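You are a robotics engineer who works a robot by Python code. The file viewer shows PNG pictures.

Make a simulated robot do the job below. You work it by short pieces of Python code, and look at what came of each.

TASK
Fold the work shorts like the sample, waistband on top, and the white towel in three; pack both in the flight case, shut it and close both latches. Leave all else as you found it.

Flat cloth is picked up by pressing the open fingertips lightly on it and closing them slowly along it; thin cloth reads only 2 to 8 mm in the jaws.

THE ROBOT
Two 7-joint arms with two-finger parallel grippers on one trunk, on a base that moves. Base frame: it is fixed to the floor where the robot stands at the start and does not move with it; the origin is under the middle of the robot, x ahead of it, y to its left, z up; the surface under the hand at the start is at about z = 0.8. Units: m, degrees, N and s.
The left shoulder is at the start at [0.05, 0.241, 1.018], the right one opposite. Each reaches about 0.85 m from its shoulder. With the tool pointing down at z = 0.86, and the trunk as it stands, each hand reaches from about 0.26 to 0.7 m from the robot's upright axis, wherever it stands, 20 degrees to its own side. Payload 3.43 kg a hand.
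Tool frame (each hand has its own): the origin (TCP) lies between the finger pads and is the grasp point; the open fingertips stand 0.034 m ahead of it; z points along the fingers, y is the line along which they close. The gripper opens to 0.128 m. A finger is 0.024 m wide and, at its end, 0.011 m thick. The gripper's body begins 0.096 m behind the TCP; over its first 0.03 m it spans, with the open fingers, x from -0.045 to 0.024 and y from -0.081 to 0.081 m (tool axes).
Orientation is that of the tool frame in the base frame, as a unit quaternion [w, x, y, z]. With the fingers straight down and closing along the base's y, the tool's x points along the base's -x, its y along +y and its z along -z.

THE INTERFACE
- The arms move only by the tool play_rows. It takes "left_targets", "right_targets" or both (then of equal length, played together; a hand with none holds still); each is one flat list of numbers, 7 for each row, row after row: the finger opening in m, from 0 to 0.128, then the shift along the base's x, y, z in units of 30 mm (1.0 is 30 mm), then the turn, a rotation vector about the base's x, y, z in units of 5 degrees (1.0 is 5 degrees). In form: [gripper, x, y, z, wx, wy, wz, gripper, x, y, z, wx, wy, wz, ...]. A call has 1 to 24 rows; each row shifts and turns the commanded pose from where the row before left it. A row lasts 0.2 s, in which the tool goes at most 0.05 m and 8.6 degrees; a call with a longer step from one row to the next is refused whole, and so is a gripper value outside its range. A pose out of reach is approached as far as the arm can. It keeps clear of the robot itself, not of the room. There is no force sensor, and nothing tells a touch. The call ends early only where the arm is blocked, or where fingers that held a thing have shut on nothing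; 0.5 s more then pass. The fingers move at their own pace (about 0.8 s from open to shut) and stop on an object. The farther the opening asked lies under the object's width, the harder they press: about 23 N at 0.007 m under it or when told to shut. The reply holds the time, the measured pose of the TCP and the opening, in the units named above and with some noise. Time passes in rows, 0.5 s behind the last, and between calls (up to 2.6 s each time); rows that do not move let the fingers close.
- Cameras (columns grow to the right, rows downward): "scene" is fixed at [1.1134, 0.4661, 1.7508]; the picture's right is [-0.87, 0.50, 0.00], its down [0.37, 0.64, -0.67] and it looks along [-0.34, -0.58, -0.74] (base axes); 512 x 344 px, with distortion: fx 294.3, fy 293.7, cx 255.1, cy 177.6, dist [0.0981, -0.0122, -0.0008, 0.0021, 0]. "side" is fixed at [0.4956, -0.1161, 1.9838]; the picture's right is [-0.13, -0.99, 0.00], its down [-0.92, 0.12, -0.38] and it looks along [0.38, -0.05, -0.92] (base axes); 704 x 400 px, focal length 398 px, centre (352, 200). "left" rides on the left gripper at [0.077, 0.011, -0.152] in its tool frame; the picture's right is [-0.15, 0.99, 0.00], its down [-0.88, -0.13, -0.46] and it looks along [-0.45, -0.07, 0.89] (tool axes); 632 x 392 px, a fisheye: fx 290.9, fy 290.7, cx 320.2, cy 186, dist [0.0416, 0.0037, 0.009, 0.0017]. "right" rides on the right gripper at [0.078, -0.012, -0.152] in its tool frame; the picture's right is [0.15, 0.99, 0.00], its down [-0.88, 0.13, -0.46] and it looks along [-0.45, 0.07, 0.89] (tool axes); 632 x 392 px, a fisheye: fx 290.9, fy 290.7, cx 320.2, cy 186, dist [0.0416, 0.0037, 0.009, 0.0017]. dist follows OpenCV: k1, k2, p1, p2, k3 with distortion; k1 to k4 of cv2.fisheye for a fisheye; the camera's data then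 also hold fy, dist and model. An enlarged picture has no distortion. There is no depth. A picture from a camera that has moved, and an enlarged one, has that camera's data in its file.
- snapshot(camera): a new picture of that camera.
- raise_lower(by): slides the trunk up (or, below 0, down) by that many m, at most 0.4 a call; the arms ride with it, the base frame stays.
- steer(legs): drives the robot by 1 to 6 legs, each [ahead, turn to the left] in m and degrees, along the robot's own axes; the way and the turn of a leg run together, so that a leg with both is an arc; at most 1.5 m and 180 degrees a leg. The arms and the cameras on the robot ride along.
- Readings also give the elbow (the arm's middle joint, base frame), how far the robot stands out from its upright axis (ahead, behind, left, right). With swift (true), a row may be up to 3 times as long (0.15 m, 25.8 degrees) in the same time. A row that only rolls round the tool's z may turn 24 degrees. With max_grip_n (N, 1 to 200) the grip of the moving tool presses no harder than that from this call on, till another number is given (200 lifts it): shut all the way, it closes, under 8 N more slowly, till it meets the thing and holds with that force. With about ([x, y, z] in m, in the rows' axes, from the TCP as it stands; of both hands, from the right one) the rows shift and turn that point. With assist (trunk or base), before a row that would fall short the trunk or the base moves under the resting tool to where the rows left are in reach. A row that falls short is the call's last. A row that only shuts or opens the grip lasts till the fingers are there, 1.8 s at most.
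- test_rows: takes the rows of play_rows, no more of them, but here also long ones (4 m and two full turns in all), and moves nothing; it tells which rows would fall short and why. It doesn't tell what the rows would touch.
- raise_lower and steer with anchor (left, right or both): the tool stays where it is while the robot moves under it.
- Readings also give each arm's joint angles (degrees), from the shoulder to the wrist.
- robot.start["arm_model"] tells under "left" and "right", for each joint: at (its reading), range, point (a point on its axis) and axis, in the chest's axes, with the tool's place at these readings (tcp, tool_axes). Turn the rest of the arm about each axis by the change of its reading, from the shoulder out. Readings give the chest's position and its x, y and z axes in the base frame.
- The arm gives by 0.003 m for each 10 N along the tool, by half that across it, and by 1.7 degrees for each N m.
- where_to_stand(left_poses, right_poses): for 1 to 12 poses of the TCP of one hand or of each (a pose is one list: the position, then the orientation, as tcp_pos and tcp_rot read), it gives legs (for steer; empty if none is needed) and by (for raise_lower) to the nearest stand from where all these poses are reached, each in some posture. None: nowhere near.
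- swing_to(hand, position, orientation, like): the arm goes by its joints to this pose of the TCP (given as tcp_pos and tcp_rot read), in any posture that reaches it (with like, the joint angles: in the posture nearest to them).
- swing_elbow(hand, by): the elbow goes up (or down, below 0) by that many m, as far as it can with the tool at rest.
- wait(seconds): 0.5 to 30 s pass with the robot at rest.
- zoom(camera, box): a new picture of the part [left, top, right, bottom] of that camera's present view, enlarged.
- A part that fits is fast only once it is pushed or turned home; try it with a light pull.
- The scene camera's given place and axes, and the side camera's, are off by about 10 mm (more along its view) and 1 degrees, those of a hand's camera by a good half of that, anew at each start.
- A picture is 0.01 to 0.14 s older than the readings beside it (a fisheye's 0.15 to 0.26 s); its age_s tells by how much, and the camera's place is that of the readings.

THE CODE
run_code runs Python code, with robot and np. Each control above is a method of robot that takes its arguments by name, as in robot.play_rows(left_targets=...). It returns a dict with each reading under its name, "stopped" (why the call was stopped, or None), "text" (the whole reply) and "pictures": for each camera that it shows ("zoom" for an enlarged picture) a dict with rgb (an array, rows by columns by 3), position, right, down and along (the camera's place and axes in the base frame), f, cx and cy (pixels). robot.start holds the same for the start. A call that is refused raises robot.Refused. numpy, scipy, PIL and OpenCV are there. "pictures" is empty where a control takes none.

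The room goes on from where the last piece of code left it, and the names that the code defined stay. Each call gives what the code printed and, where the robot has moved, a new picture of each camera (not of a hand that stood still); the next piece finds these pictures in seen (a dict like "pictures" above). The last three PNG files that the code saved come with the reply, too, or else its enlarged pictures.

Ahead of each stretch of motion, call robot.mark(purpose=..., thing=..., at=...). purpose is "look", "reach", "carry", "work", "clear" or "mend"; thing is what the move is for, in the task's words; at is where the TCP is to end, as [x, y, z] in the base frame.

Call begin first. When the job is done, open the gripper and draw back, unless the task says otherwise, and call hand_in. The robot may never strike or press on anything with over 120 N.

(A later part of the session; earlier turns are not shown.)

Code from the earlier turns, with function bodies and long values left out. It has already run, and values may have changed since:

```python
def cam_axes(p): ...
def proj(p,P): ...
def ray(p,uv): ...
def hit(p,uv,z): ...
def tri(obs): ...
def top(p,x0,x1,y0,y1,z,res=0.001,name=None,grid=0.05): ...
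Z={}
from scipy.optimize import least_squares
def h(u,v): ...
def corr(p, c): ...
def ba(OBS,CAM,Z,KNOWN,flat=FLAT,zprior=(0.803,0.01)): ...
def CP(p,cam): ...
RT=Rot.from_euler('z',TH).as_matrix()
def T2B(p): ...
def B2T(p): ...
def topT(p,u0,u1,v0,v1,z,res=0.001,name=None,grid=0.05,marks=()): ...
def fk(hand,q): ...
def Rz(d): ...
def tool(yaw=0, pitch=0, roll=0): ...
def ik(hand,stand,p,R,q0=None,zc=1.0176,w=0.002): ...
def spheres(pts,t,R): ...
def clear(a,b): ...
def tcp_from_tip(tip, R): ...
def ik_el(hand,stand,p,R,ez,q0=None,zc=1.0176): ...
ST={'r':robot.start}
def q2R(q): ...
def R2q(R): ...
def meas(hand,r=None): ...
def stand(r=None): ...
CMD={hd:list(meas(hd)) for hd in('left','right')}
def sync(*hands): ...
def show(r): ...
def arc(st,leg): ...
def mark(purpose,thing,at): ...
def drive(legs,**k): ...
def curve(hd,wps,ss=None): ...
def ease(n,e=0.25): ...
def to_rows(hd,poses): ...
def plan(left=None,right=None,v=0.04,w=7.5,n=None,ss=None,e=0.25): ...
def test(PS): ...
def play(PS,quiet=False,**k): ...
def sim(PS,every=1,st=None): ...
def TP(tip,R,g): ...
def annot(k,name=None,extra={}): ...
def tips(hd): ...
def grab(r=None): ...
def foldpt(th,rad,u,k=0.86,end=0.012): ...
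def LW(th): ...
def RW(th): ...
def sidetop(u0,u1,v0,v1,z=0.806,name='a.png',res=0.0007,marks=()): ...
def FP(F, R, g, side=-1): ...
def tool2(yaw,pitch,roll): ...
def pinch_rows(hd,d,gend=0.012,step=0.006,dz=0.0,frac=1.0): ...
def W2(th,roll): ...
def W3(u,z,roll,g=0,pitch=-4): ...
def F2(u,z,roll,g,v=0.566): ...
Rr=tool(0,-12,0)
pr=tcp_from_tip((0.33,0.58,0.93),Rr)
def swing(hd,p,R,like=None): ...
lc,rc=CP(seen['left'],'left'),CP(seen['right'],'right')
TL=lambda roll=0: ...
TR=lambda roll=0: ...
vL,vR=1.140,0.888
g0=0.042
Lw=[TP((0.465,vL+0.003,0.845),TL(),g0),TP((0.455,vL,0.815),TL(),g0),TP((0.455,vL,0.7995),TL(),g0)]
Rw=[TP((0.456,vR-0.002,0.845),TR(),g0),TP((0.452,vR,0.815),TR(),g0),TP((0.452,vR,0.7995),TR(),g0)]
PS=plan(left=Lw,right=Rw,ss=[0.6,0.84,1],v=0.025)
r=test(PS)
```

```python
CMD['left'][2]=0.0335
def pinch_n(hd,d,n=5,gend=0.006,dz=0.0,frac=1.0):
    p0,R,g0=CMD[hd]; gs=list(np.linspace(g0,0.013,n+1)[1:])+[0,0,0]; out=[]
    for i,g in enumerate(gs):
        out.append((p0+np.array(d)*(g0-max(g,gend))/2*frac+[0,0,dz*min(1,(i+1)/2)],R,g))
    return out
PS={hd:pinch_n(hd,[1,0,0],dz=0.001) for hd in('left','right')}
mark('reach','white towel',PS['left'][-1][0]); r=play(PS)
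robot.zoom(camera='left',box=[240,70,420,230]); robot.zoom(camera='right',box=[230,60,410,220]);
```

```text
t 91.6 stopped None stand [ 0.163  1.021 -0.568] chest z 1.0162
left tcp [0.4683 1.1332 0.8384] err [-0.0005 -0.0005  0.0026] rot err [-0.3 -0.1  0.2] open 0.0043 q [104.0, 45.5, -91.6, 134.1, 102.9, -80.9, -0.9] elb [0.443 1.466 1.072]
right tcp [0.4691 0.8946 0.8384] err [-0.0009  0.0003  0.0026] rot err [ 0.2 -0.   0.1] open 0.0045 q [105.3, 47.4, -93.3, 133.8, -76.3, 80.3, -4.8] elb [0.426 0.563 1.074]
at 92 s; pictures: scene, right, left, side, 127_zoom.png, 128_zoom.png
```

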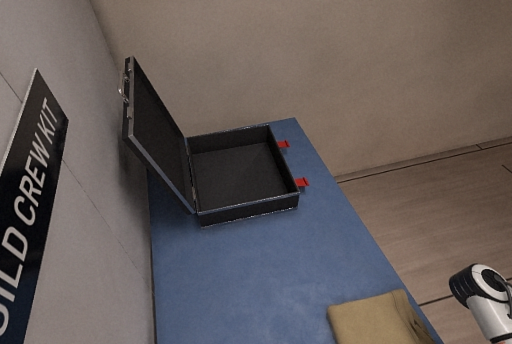

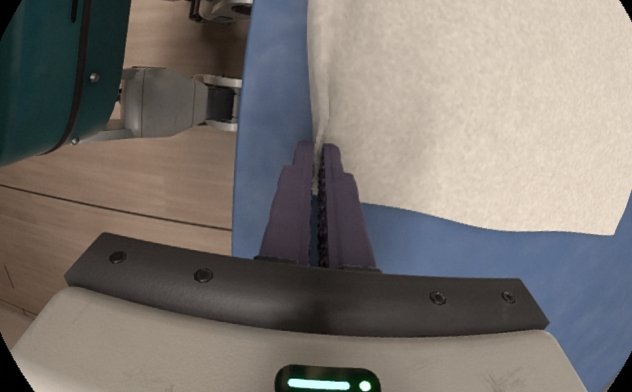

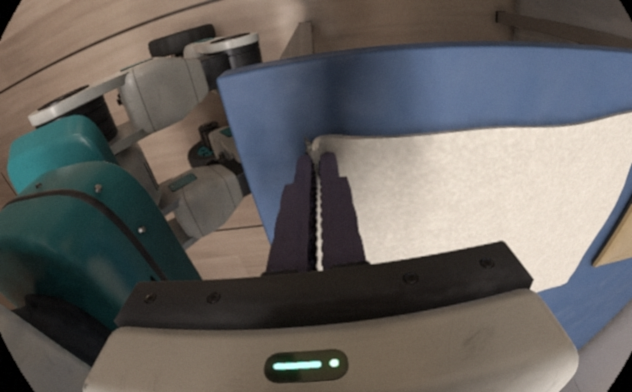

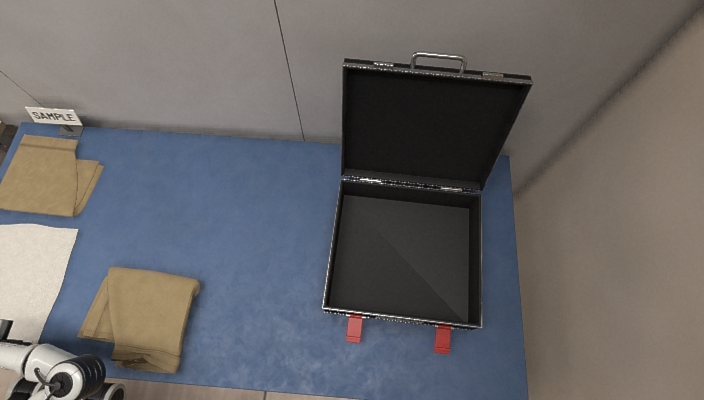

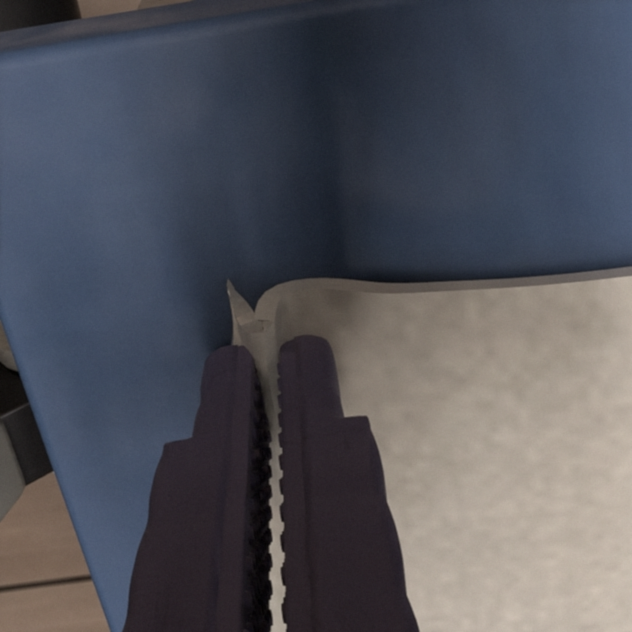

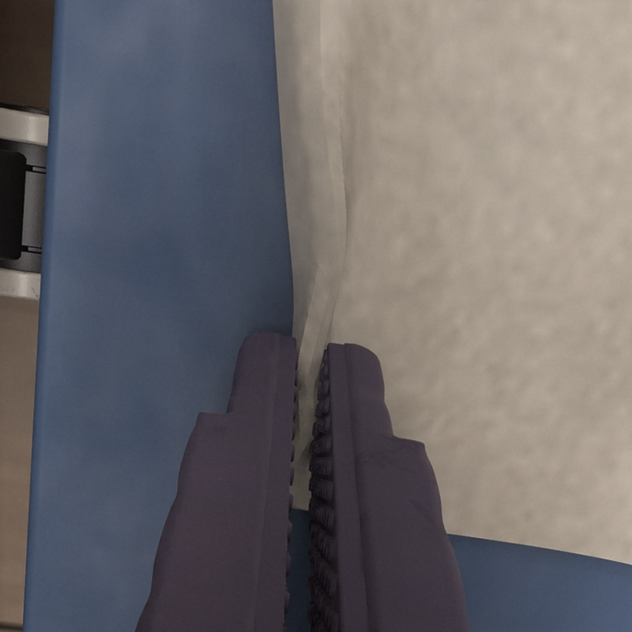

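```python
rc=CP(seen['right'],'right'); sdn=CP(seen['side'],'side')
print(B2T(hit(rc,(614,234),0.803)),B2T(hit(sdn,(78,229),0.803)),B2T(hit(sdn,(2,225),0.803)))
uf=0.815; un=uf-0.392; ue=0.471   # far edge, near edge if flat, entry point of the pinch
f1=un+0.130; rad=f1-ue
print(f1,rad)
def TW(th,c,rad,sgn,roll,k=0.85,zend=0.008,end=0.004):
    t=np.radians(th); u=c-sgn*(rad-end*th/180)*np.cos(t); z=0.803+k*rad*np.sin(t)+zend*th/180
    return TP((u,vL,z),TL(roll),0),TP((u,vR,z),TR(roll),0)
W=[TW(t,f1,rad,1,-rl) for t,rl in [(20,0),(55,4),(90,10),(125,17),(155,22),(174,24)]]
PS=plan(left=[w[0] for w in W],right=[w[1] for w in W],v=0.022); sim(PS,4); r=test(PS)
if 'every row' in r['text']:
    mark('work','white towel',PS['left'][-1][0]); play(PS)
    robot.zoom(camera='left',box=[200,70,460,270]); robot.zoom(camera='right',box=[200,0,460,240]);
```

```text
[0.8178 0.8716 0.803 ] [0.8167 0.8743 0.803 ] [0.8095 1.1161 0.803 ]
0.5529999999999999 0.08199999999999996
0 err 0.0 0.0 clear 0.131 [105.  45. -91. 133. 104. -82.  -2.] [106.  47. -93. 133. -75.  81.  -5.]
4 err 0.0 0.0 clear 0.131 [108.  42. -87. 118. 114. -90. -11.] [109.  44. -89. 118. -65.  89. -14.]
8 err 0.0 0.0 clear 0.132 [103.  32. -88.  89. 118. -99. -28.] [105.  33. -90.  89. -61.  99. -30.]
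12 err 0.0 0.0 clear 0.133 [  97.   23.  -91.   67.  118. -104.  -40.] [ 98.  23. -93.  66. -61. 104. -43.]
13 err 0.0 0.0 clear 0.133 [  96.   22.  -91.   65.  118. -104.  -41.] [ 97.  22. -93.  64. -62. 104. -44.]
14 rows: every row is in reach
t 94.8 stopped None stand [ 0.164  1.021 -0.568] chest z 1.0159
left tcp [0.6443 1.1341 0.851 ] err [-0.0007 -0.0006  0.0007] rot err [ 0.  -0.2  0.2] open 0.004 q [96.6, 22.7, -92.4, 66.0, 118.4, -103.4, -41.0] elb [0.509 1.36  1.049]
right tcp [0.6441 0.8937 0.8506] err [-0.0009  0.0003  0.0003] rot err [-0.  -0.4  0. ] open 0.0045 q [97.1, 22.7, -93.4, 65.2, -61.4, 103.7, -43.3] elb [0.502 0.675 1.051]
at 95 s; pictures: scene, right, left, side, 132_zoom.png, 133_zoom.png
```

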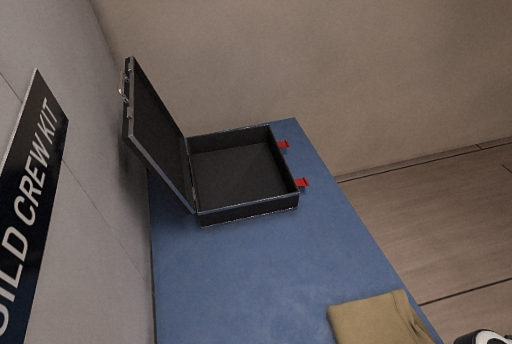

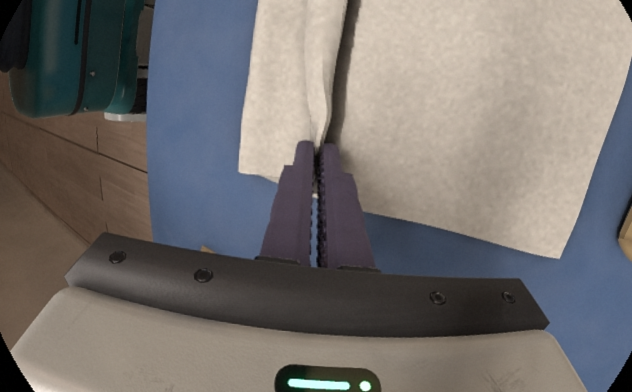

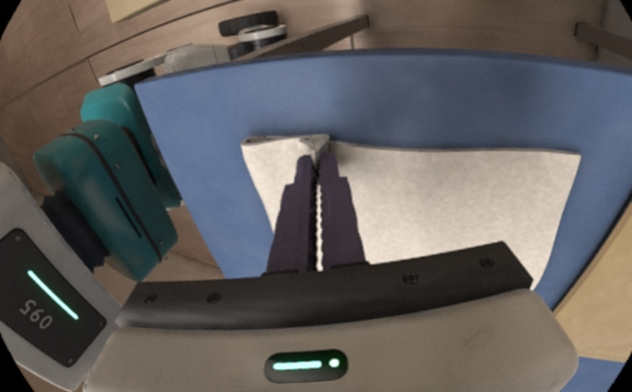

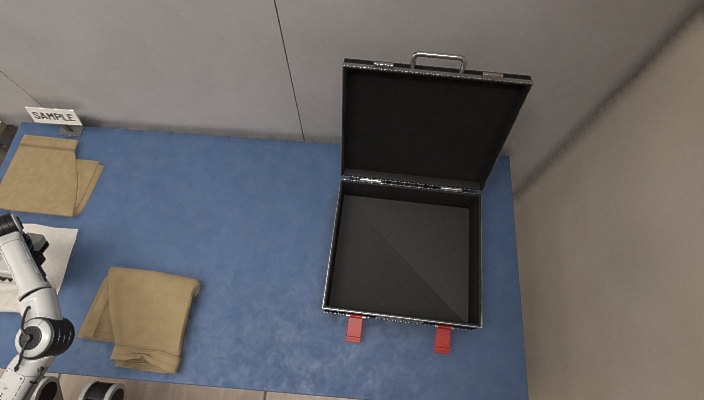

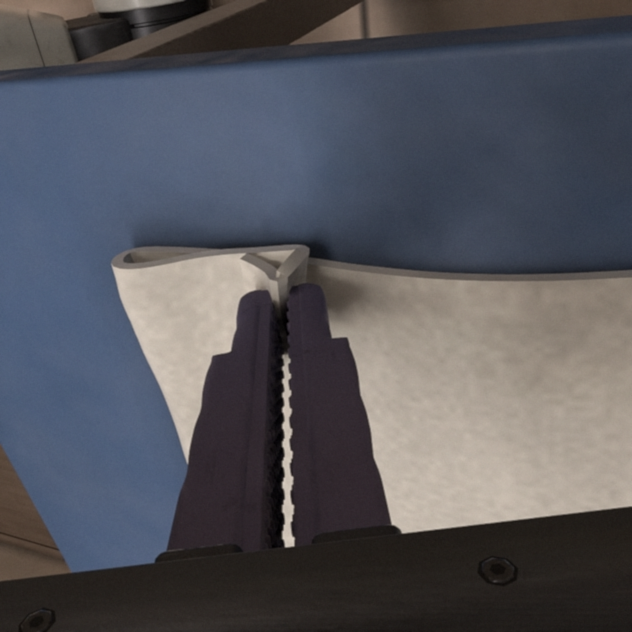

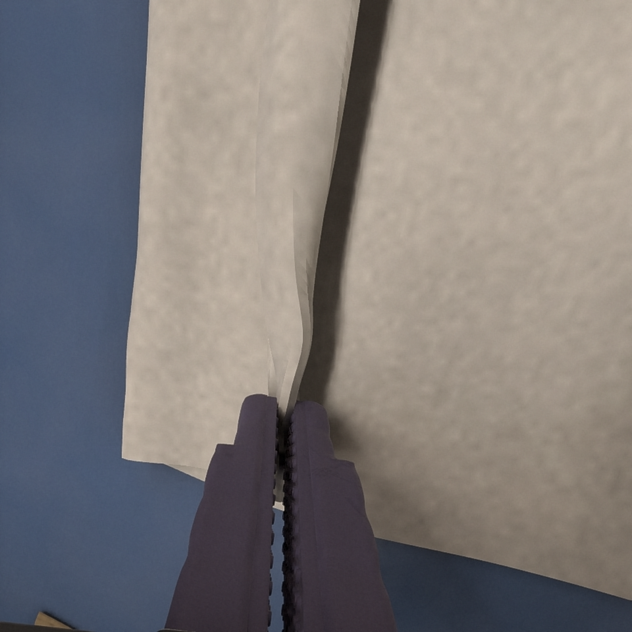

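```python
lc,rc=CP(seen['left'],'left'),CP(seen['right'],'right')
print([B2T(hit(lc,uv,0.806)).round(3) for uv in[(241,146),(581,154)]],[B2T(hit(rc,uv,0.806)).round(3) for uv in[(238,173),(258,2),(558,258)]])
def TF(u,z,roll,g,side): return FP((u,vL,z),TL(roll),g,side),FP((u,vR,z),TR(roll),g,side)
W=[TF(0.632,0.813,-20,0.0,-1),TF(0.632,0.811,-10,0.025,-1),TF(0.640,0.809,-2,0.042,-1),TF(0.665,0.808,2,0.042,-1),TF(0.69,0.808,2,0.042,-1),TF(0.725,0.83,2,0.042,-1),TF(0.765,0.835,1,0.042,-1)]
PS=plan(left=[w[0] for w in W],right=[w[1] for w in W],ss=[0.07,0.21,0.36,0.53,0.68,0.85,1],n=14,e=0)
for hd in PS:
    PS[hd]=[(p,R,g) for (p,R,_),g in zip(PS[hd],[0,0.014,0.025,0.034,0.042]+[0.042]*9)]
sim(PS,4); r=test(PS)
if 'every row' in r['text']:
    mark('work','white towel',PS['left'][-1][0]); play(PS)
    topT(CP(seen['left'],'left'),0.48,0.9,0.82,1.22,0.805,0.0006,'b.png')
    topT(CP(seen['right'],'right'),0.48,0.9,0.82,1.22,0.805,0.0006,'c.png')
```

```text
[array([0.55 , 1.136, 0.806]), array([0.809, 1.155, 0.806])] [array([0.553, 0.866, 0.806]), array([0.554, 1.009, 0.806]), array([0.813, 0.872, 0.806])]
0 err 0.0 0.0 clear 0.132 [  97.   25.  -92.   71.  116. -100.  -39.] [ 98.  25. -93.  71. -64. 100. -42.]
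4 err 0.0 0.0 clear 0.131 [ 99.  32. -92.  87. 104. -87. -33.] [100.  32. -93.  87. -75.  87. -36.]
8 err 0.0 0.0 clear 0.131 [ 99.  29. -93.  80. 101. -85. -38.] [ 99.  29. -93.  80. -78.  85. -40.]
12 err 0.0 0.0 clear 0.131 [100.  18. -92.  56. 102. -90. -51.] [100.  18. -92.  55. -77.  90. -53.]
13 err 0.0 0.0 clear 0.131 [100.  13. -92.  44. 102. -92. -57.] [100.  12. -92.  43. -77.  92. -60.]
14 rows: every row is in reach
t 98.3 stopped None stand [ 0.164  1.021 -0.568] chest z 1.0164
left tcp [0.7858 1.134  0.8713] err [0.0004 0.0003 0.0006] rot err [-0.1  0.2  0. ] open 0.0423 q [99.8, 12.7, -92.4, 43.7, 103.2, -91.7, -57.7] elb [0.519 1.308 1.068]
right tcp [0.7848 0.8942 0.8708] err [-0.0006 -0.0001  0.0001] rot err [-0.1 -0.1  0. ] open 0.0418 q [100.2, 12.7, -93.8, 43.4, -75.7, 91.2, -59.4] elb [0.514 0.728 1.07 ]
at 98 s; pictures: scene, right, left, side, b.png, c.png
```

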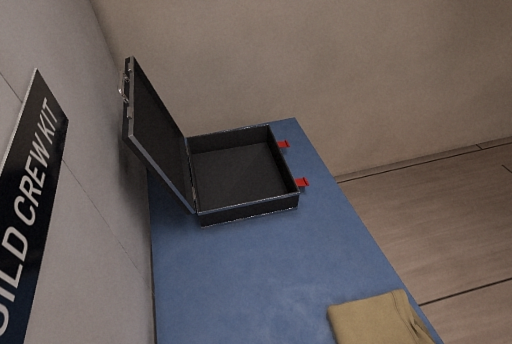

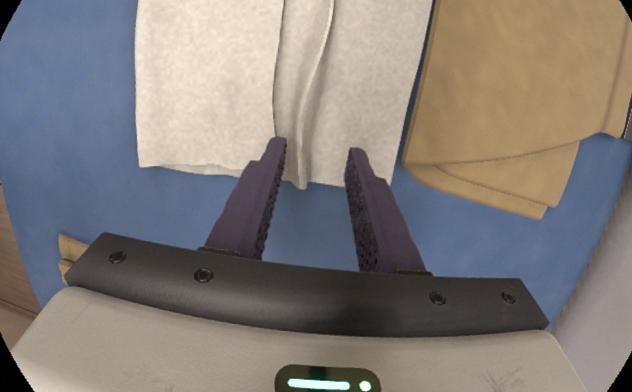

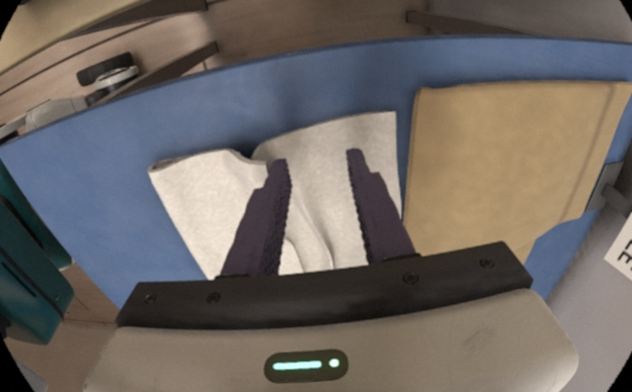

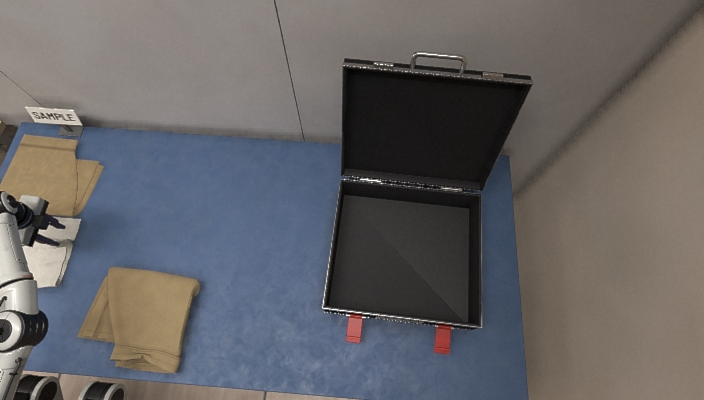

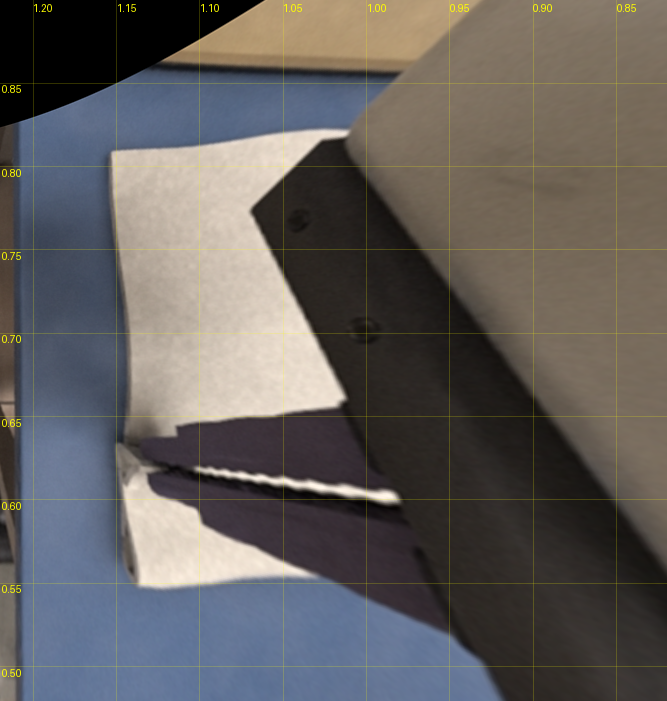

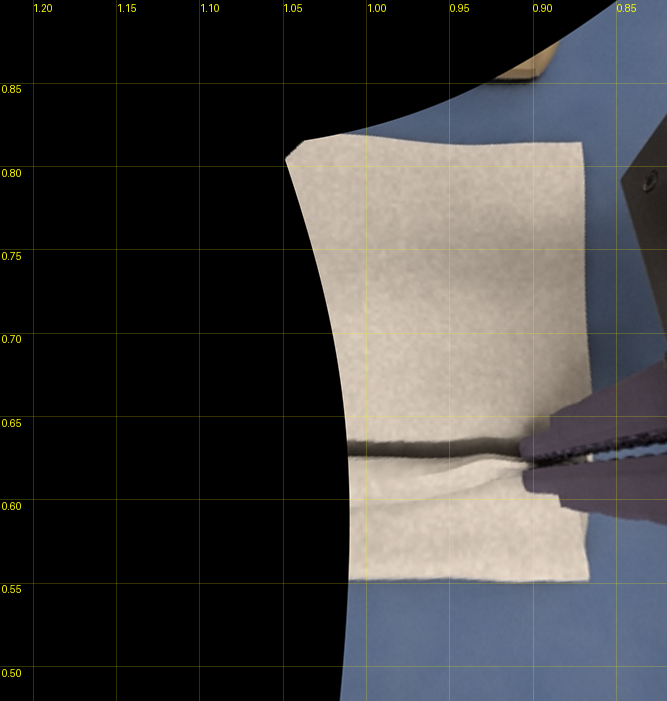

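```python
topT(CP(seen['left'],'left'),0.52,0.92,0.82,1.22,0.805,0.0006,'a.png')
topT(CP(seen['right'],'right'),0.52,0.92,0.82,1.22,0.805,0.0006,'b.png')
p=sidetop(0.52,0.92,0.78,1.15,0.805,'c.png',0.0006)
```

```text
at 98 s; pictures: a.png, b.png, c.png
```

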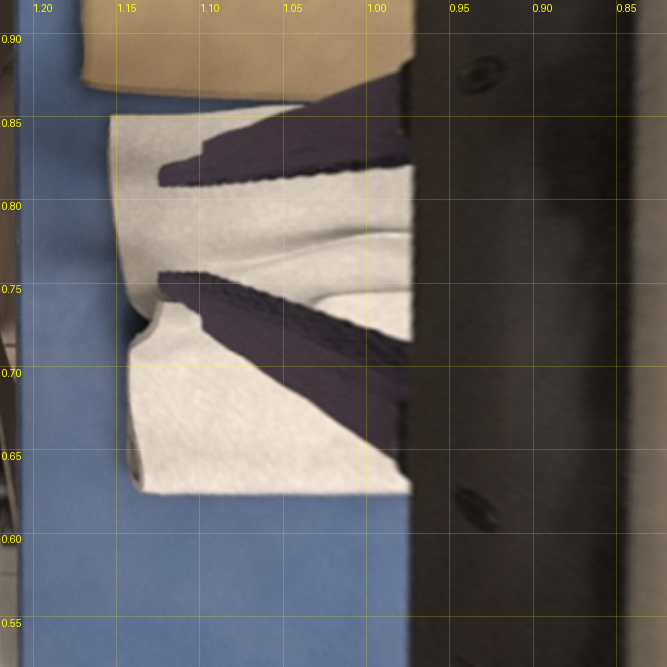

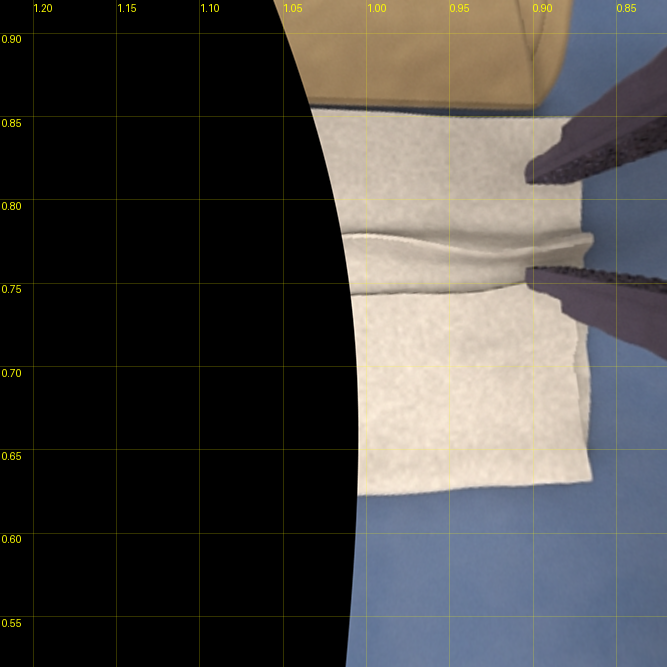

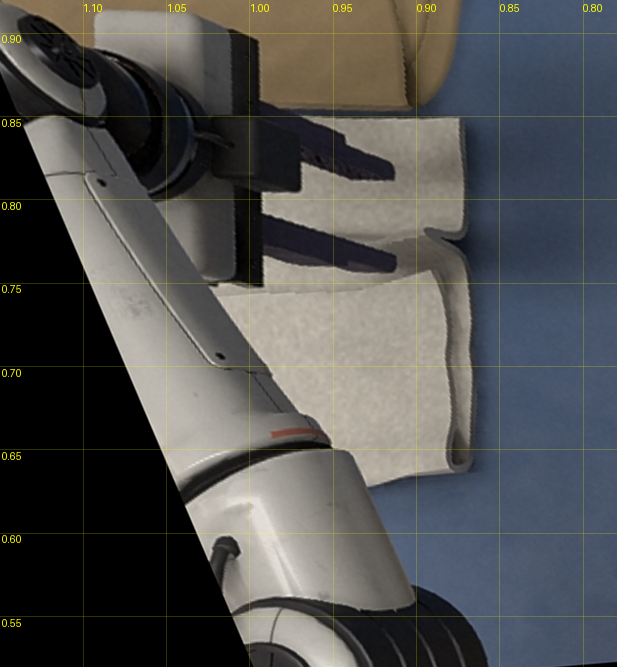

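```python
Z['l11']=robot.zoom(camera='left',box=[140,80,440,290])['pictures']['zoom']
Z['r11']=robot.zoom(camera='right',box=[130,0,450,220])['pictures']['zoom']
Z['r12']=robot.zoom(camera='right',box=[0,0,632,60])['pictures']['zoom']
```

```text
at 98 s; pictures: 139_zoom.png, 140_zoom.png, 141_zoom.png
```

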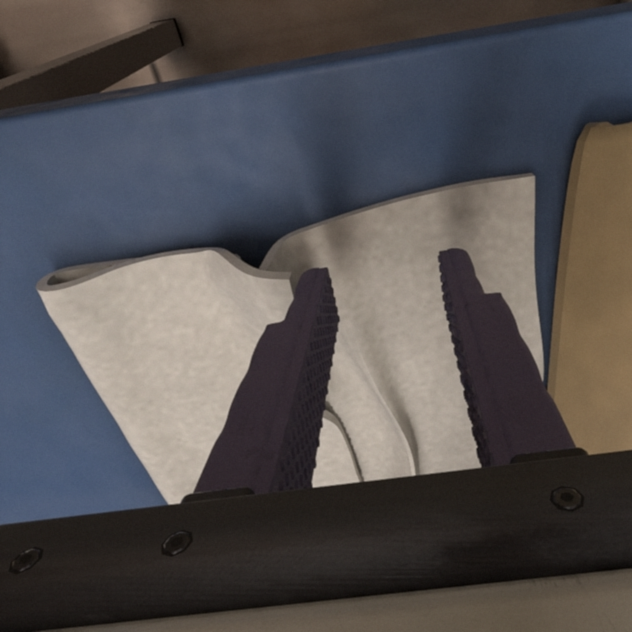

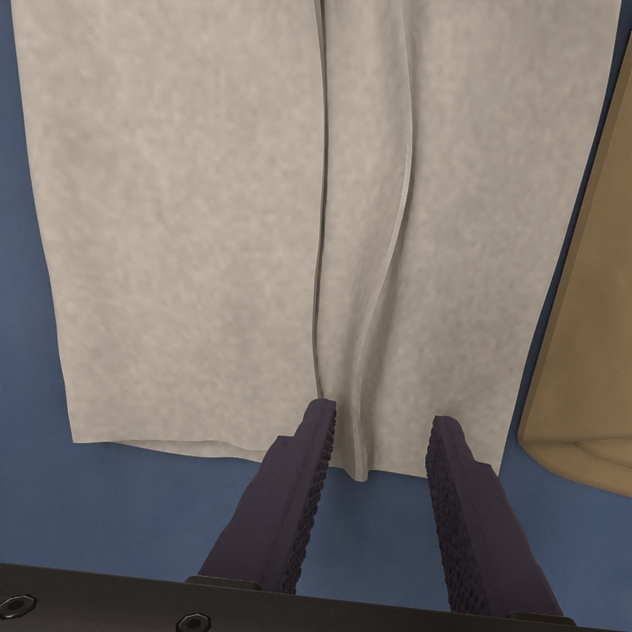

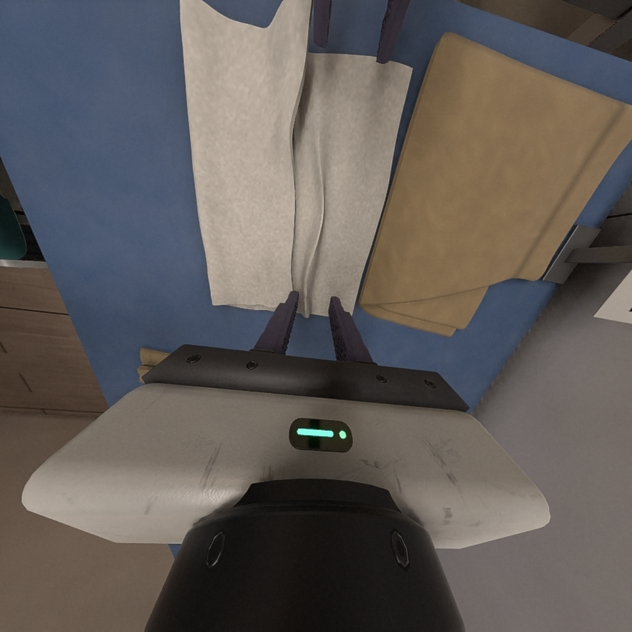

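```python
def TC(u,z,roll=0,g=0.042,dl=0,dr=0): return TP((u,vL-dl,z),TL(roll),g),TP((u,vR+dr,z),TR(roll),g)
W=[TC(0.73,0.845,dl=0.005,dr=0.005),TC(0.685,0.825,dl=0.012,dr=0.012),TC(0.68,0.8045,dl=0.012,dr=0.012)]
PS=plan(left=[w[0] for w in W],right=[w[1] for w in W],v=0.025)
mark('mend','white towel',PS['left'][-1][0]); r=play(PS)
```

```text
t 100.0 stopped None stand [ 0.163  1.021 -0.568] chest z 1.0158
left tcp [0.6805 1.1213 0.8438] err [ 0.0005 -0.0004  0.004 ] rot err [-0.2 -0.2  0. ] open 0.042 q [99.6, 28.9, -93.2, 84.0, 102.7, -85.4, -34.4] elb [0.495 1.392 1.062]
right tcp [0.6798 0.9062 0.8422] err [-0.0002 -0.0001  0.0024] rot err [ 0.3 -0.2  0. ] open 0.0415 q [100.9, 29.3, -95.5, 83.8, -75.8, 84.2, -36.6] elb [0.485 0.643 1.067]
at 100 s; pictures: scene, right, left, side
```

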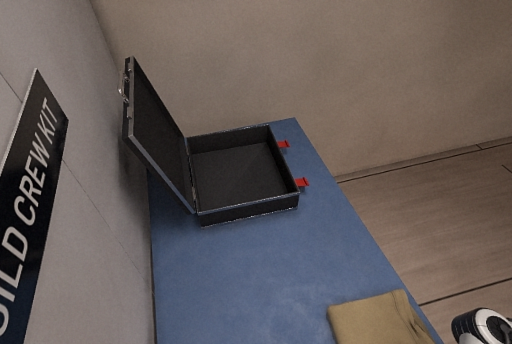

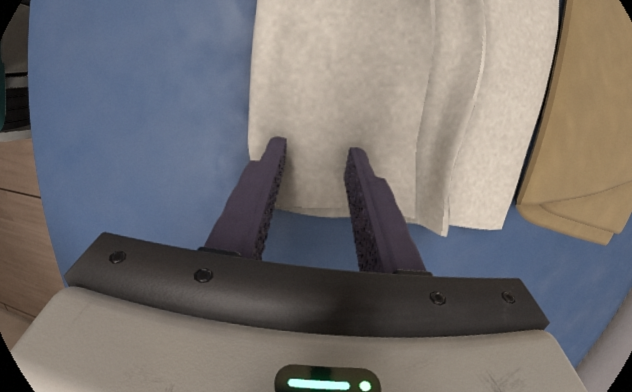

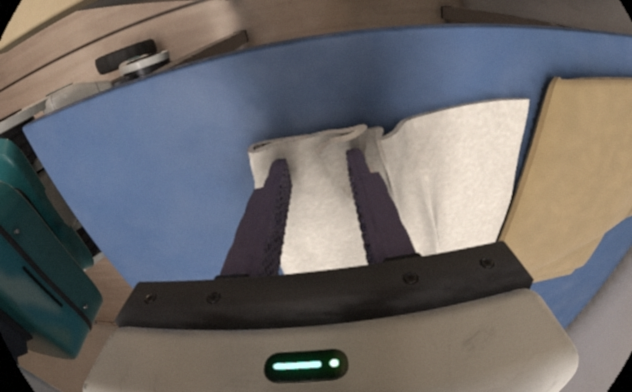

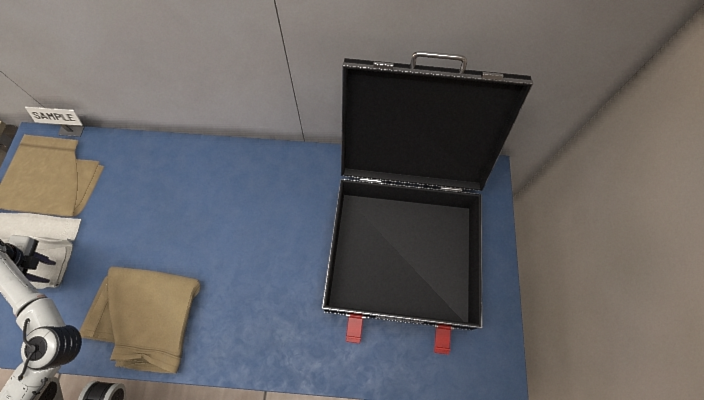

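```python
def TC2(u,zl,zr): return TP((u,vL-0.012,zl),TL(0),0.042),TP((u,vR+0.012,zr),TR(0),0.042)
W=[TC2(0.672,0.8065,0.8057),TC2(0.595,0.8062,0.8057)]
PS=plan(left=[w[0] for w in W],right=[w[1] for w in W],v=0.013)
for w in [TC2(0.595,0.815,0.815),TC2(0.605,0.835,0.835),TC2(0.635,0.848,0.848),TC2(0.67,0.85,0.85),TC2(0.70,0.848,0.848),TC2(0.72,0.845,0.845)]:
    PS['left'].append(w[0]); PS['right'].append(w[1])
mark('mend','white towel',PS['left'][-1][0]); r=play(PS)
def handtop(hd,u0,u1,v0,v1,z,name,res=0.0006,box=(0,0,632,60)):
    p=CP(robot.snapshot(camera=hd)['pictures'][hd],hd); topT(p,u0,u1,v0,v1,z,res,name); return p
lc=handtop('left',0.48,0.9,0.82,1.22,0.805,'a.png'); rc=handtop('right',0.48,0.9,0.82,1.22,0.805,'b.png')
p=sidetop(0.48,0.9,0.78,1.15,0.805,'c.png',0.0006)
```

```text
t 103.6 stopped None stand [ 0.164  1.021 -0.568] chest z 1.0159
left tcp [0.72   1.122  0.8806] err [-0.      0.0003  0.0003] rot err [-0.1  0.5 -0. ] open 0.0423 q [101.8, 22.6, -91.6, 68.7, 105.0, -91.1, -42.4] elb [0.505 1.36  1.076]
right tcp [0.7196 0.9063 0.8807] err [-0.0004 -0.      0.0004] rot err [0.2 0.2 0. ] open 0.0418 q [102.8, 22.9, -93.2, 68.6, -73.8, 90.2, -44.4] elb [0.497 0.674 1.08 ]
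at 104 s; pictures: scene, right, left, side, a.png, b.png, c.png
```

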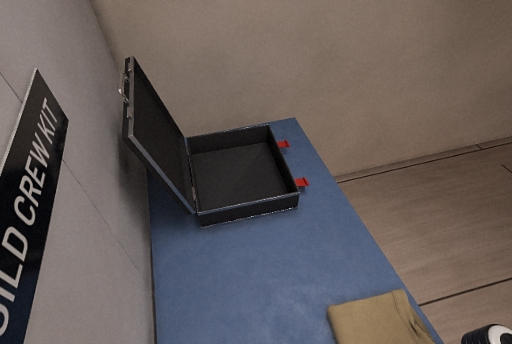

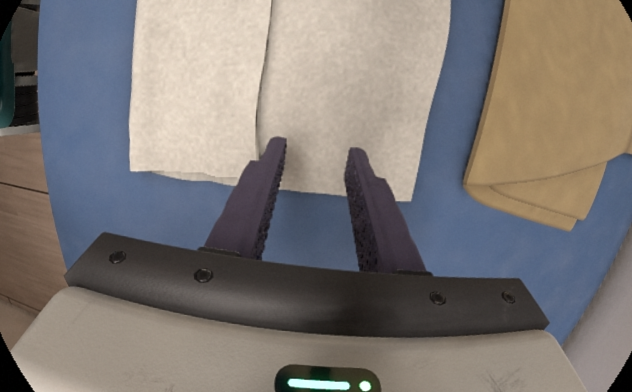

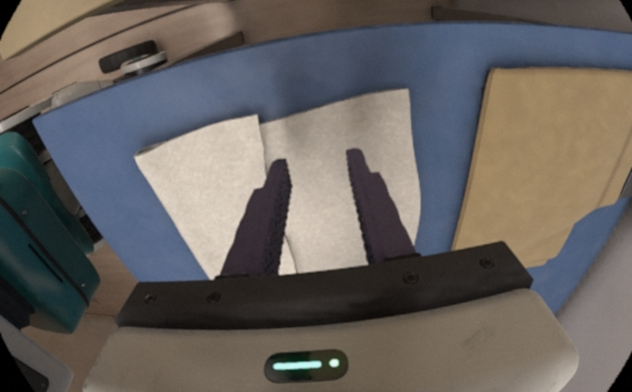

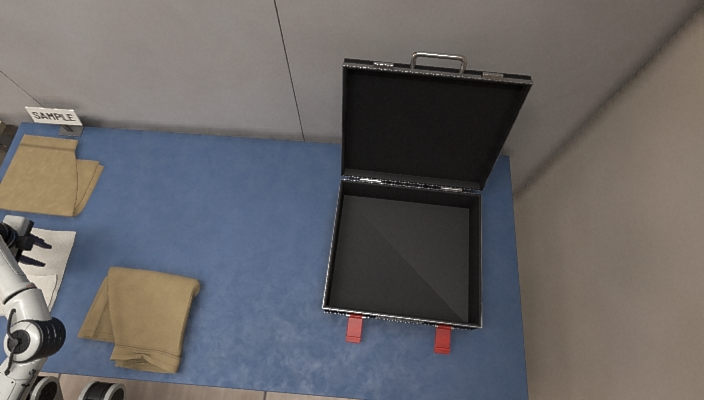

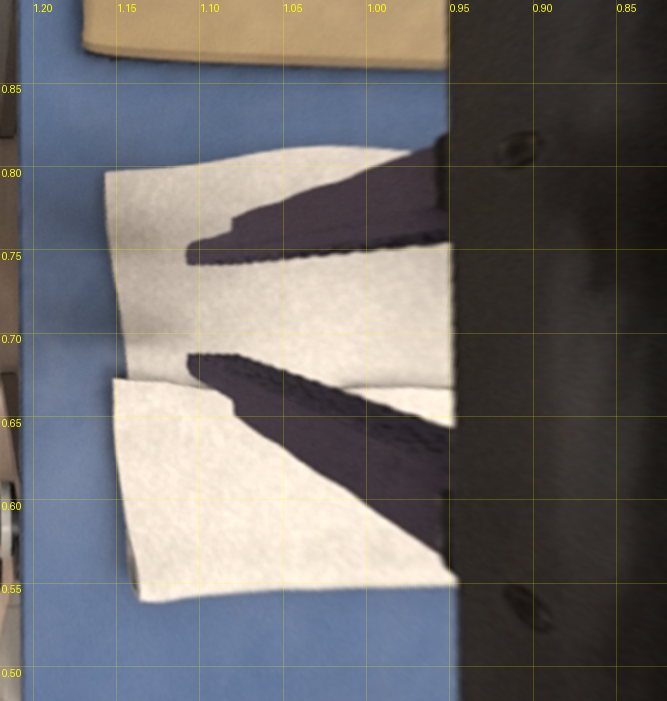

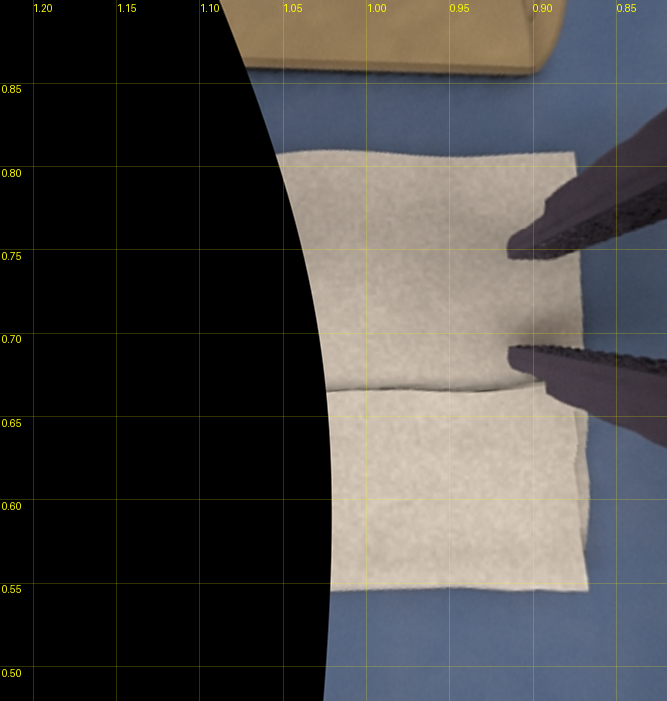

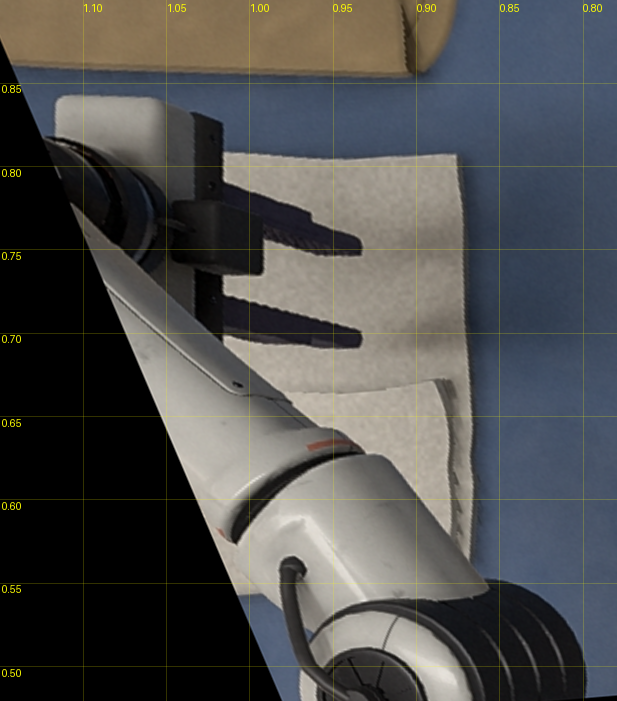

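```python
vL,vR=1.141,0.890
g0=0.036
Lw=[TP((0.772,vL-0.002,0.825),TL(),g0),TP((0.780,vL,0.8005),TL(),g0)]
Rw=[TP((0.781,vR+0.002,0.825),TR(),g0),TP((0.790,vR,0.8005),TR(),g0)]
PS=plan(left=Lw,right=Rw,v=0.02)
for hd in PS: PS[hd]=[(p,R,g0) for p,R,_ in PS[hd]]
r=test(PS)
if 'every row' in r['text']:
    mark('reach','white towel',PS['left'][-1][0]); r=play(PS)
    if not r['stopped']:
        PS={hd:pinch_n(hd,[-1,0,0],dz=0.0003) for hd in('left','right')}; r=play(PS)
        robot.zoom(camera='left',box=[240,70,420,230]); robot.zoom(camera='right',box=[230,60,410,220]);
```

```text
7 rows: every row is in reach
t 105.3 stopped None stand [ 0.163  1.021 -0.568] chest z 1.0162
left tcp [0.7793 1.135  0.8384] err [-0.0007  0.0003  0.0026] rot err [-0.2 -0.1 -0.1] open 0.036 q [97.2, 14.7, -94.0, 47.8, 103.4, -88.5, -56.3] elb [0.519 1.318 1.053]
right tcp [0.7894 0.8964 0.8382] err [-0.0006  0.0001  0.0024] rot err [0.3 0.1 0.1] open 0.0357 q [96.9, 10.8, -94.3, 39.7, -76.0, 89.5, -61.7] elb [0.518 0.738 1.052]
t 107.4 stopped None stand [ 0.163  1.021 -0.568] chest z 1.0161
left tcp [0.7658 1.1343 0.84  ] err [ 0.0008 -0.0004  0.0039] rot err [-0.4 -0.4 -0.1] open 0.0037 q [97.5, 18.0, -93.5, 55.0, 103.0, -87.7, -52.5] elb [0.515 1.336 1.054]
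right tcp [0.7753 0.8969 0.8387] err [0.0003 0.0006 0.0026] rot err [ 0.2 -0.4  0.2] open 0.0 q [97.4, 15.0, -94.4, 48.9, -76.3, 88.1, -57.0] elb [0.513 0.716 1.054]
at 107 s; pictures: scene, right, left, side, 152_zoom.png, 153_zoom.png
```

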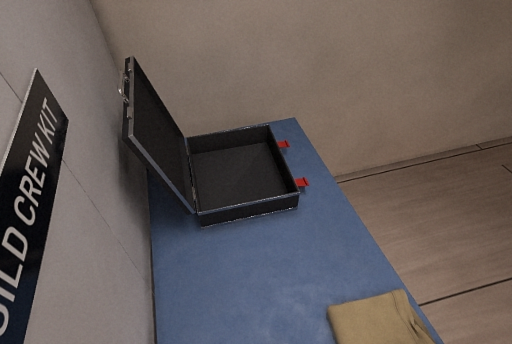

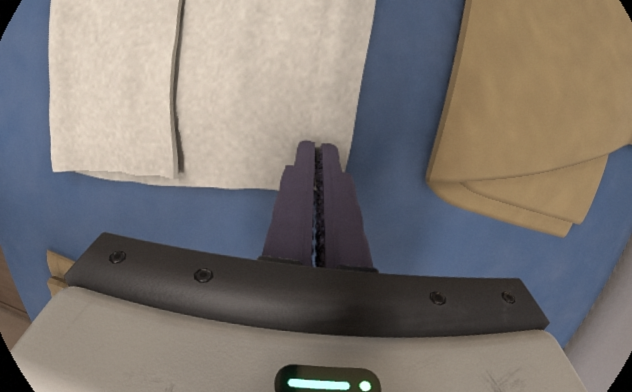

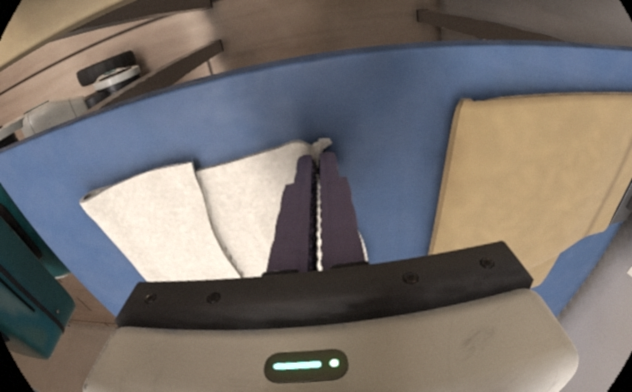

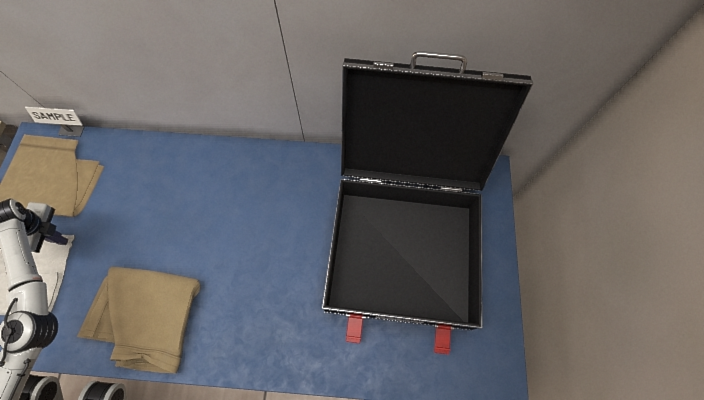

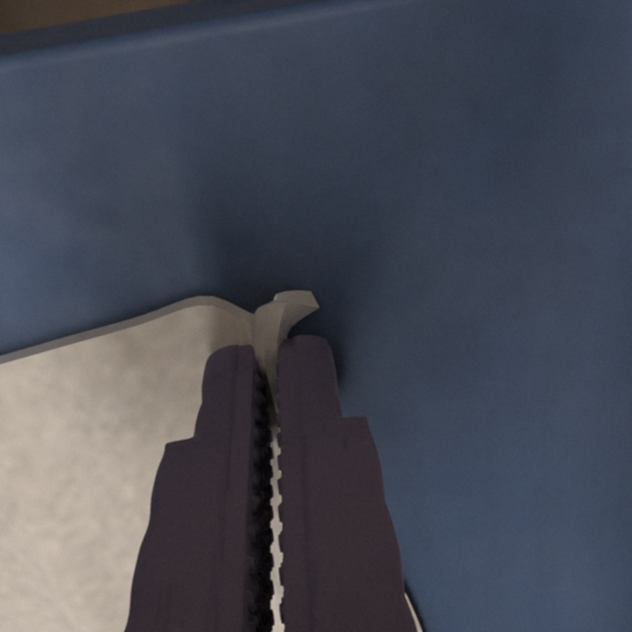

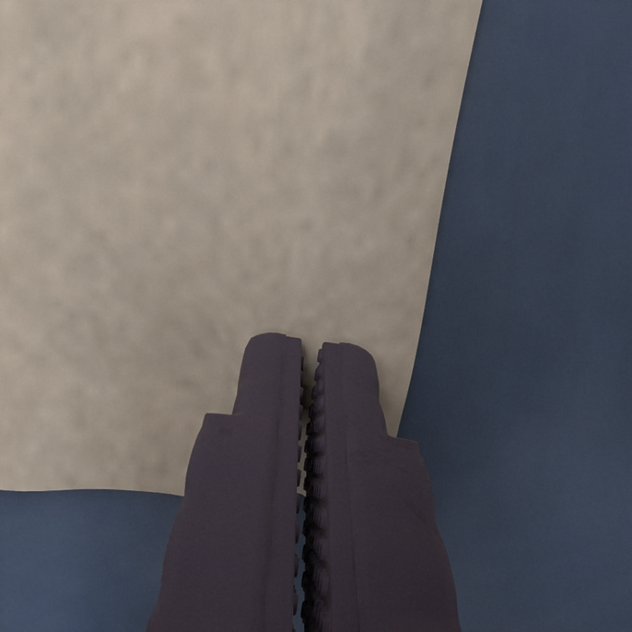

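```python
rc=CP(seen['right'],'right')
e=[B2T(hit(rc,uv,0.804)).round(4) for uv in[(346,165),(352,130),(374,5),(52,170),(178,176)]]; print(e)
ue=e[0][0]; g0=0.046; uc=ue+0.003-g0/2
p0=CMD['right'][0]
rows=[(p0+[0,0,0.008],TR(),0.0),TP((uc,vR+0.003,0.815),TR(-2),g0),TP((uc,vR+0.003,0.815),TR(-3),g0),TP((uc,vR+0.003,0.812),TR(-3),g0),TP((uc,vR+0.003,0.805),TR(-3),g0),TP((uc,vR+0.003,0.799),TR(-3),g0)]
mark('mend','white towel',rows[-1][0]); r=play({'right':rows})
robot.zoom(camera='right',box=[230,60,410,220]);
```

```text
[array([0.7948, 0.9006, 0.804 ]), array([0.7944, 0.9254, 0.804 ]), array([0.7946, 1.0108, 0.804 ]), array([0.5426, 0.8632, 0.804 ]), array([0.6743, 0.8752, 0.804 ])]
t 108.9 stopped None stand [ 0.163  1.021 -0.573] chest z 1.0162
left tcp [0.7653 1.1345 0.84  ] err [ 0.0003 -0.0002  0.0039] rot err [-0.4 -0.3 -0.1] open 0.0037 q [97.5, 17.9, -93.6, 55.0, 103.0, -87.8, -52.5] elb [0.515 1.336 1.054]
right tcp [0.7763 0.8992 0.8389] err [-0.0003 -0.0001  0.0046] rot err [-0.1 -0.7  0.2] open 0.0455 q [96.9, 11.1, -94.1, 41.2, -75.3, 91.6, -60.2] elb [0.517 0.737 1.052]
at 109 s; pictures: scene, right, side, 156_zoom.png
```

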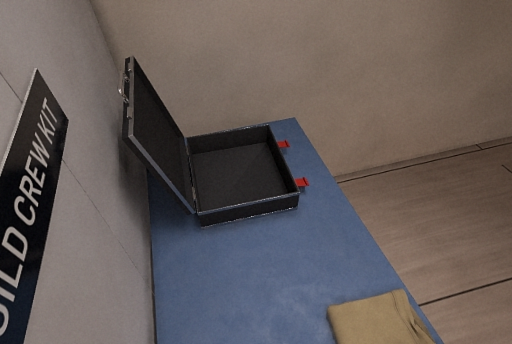

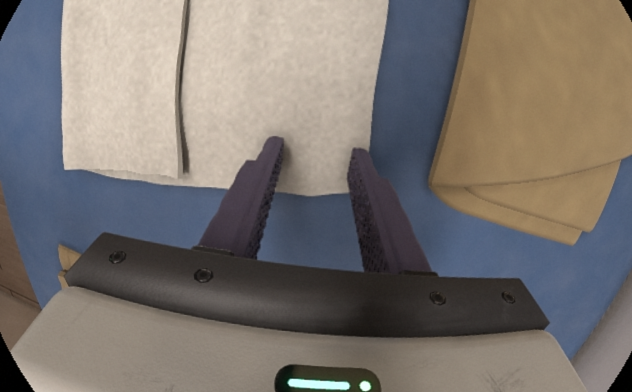

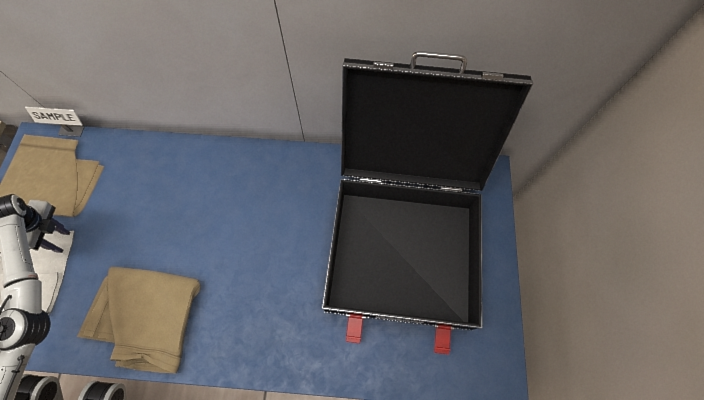

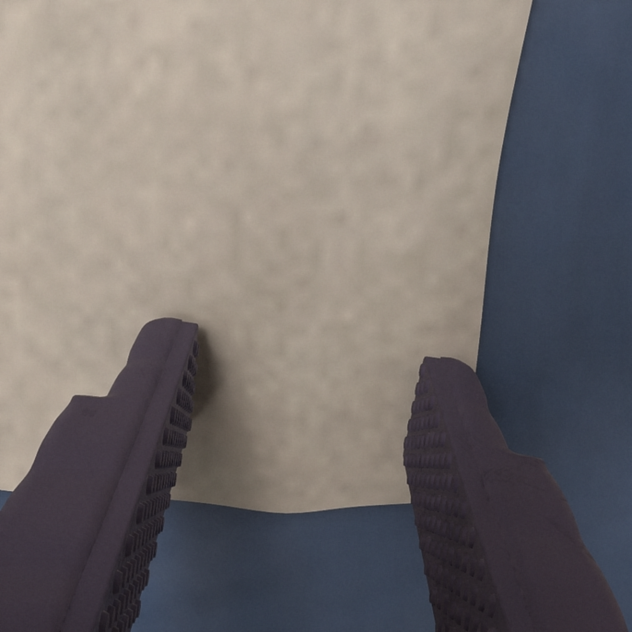

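```python
rows=[TP((uc,vR+0.003,0.7998),TR(0.3),g0)]
old=list(CMD['right']); CMD['right']=list(rows[0]); rows+=pinch_n('right',[-1,0,0],n=7,dz=0.0005,frac=0.8); CMD['right']=old
mark('mend','white towel',rows[-1][0]); r=play({'right':rows})
robot.zoom(camera='right',box=[230,60,410,220]);
```

```text
t 111.4 stopped None stand [ 0.163  1.021 -0.568] chest z 1.016
left tcp [0.7655 1.1344 0.84  ] err [ 0.0005 -0.0003  0.0039] rot err [-0.4 -0.3 -0.1] open 0.0037 q [97.5, 17.9, -93.5, 55.0, 103.1, -87.8, -52.5] elb [0.515 1.336 1.054]
right tcp [0.7591 0.8996 0.8384] err [0.0005 0.0003 0.0028] rot err [-0.1 -0.1 -0.1] open 0.0045 q [97.8, 18.1, -94.3, 56.5, -76.7, 87.4, -52.3] elb [0.509 0.7   1.056]
at 111 s; pictures: scene, right, side, 159_zoom.png
```

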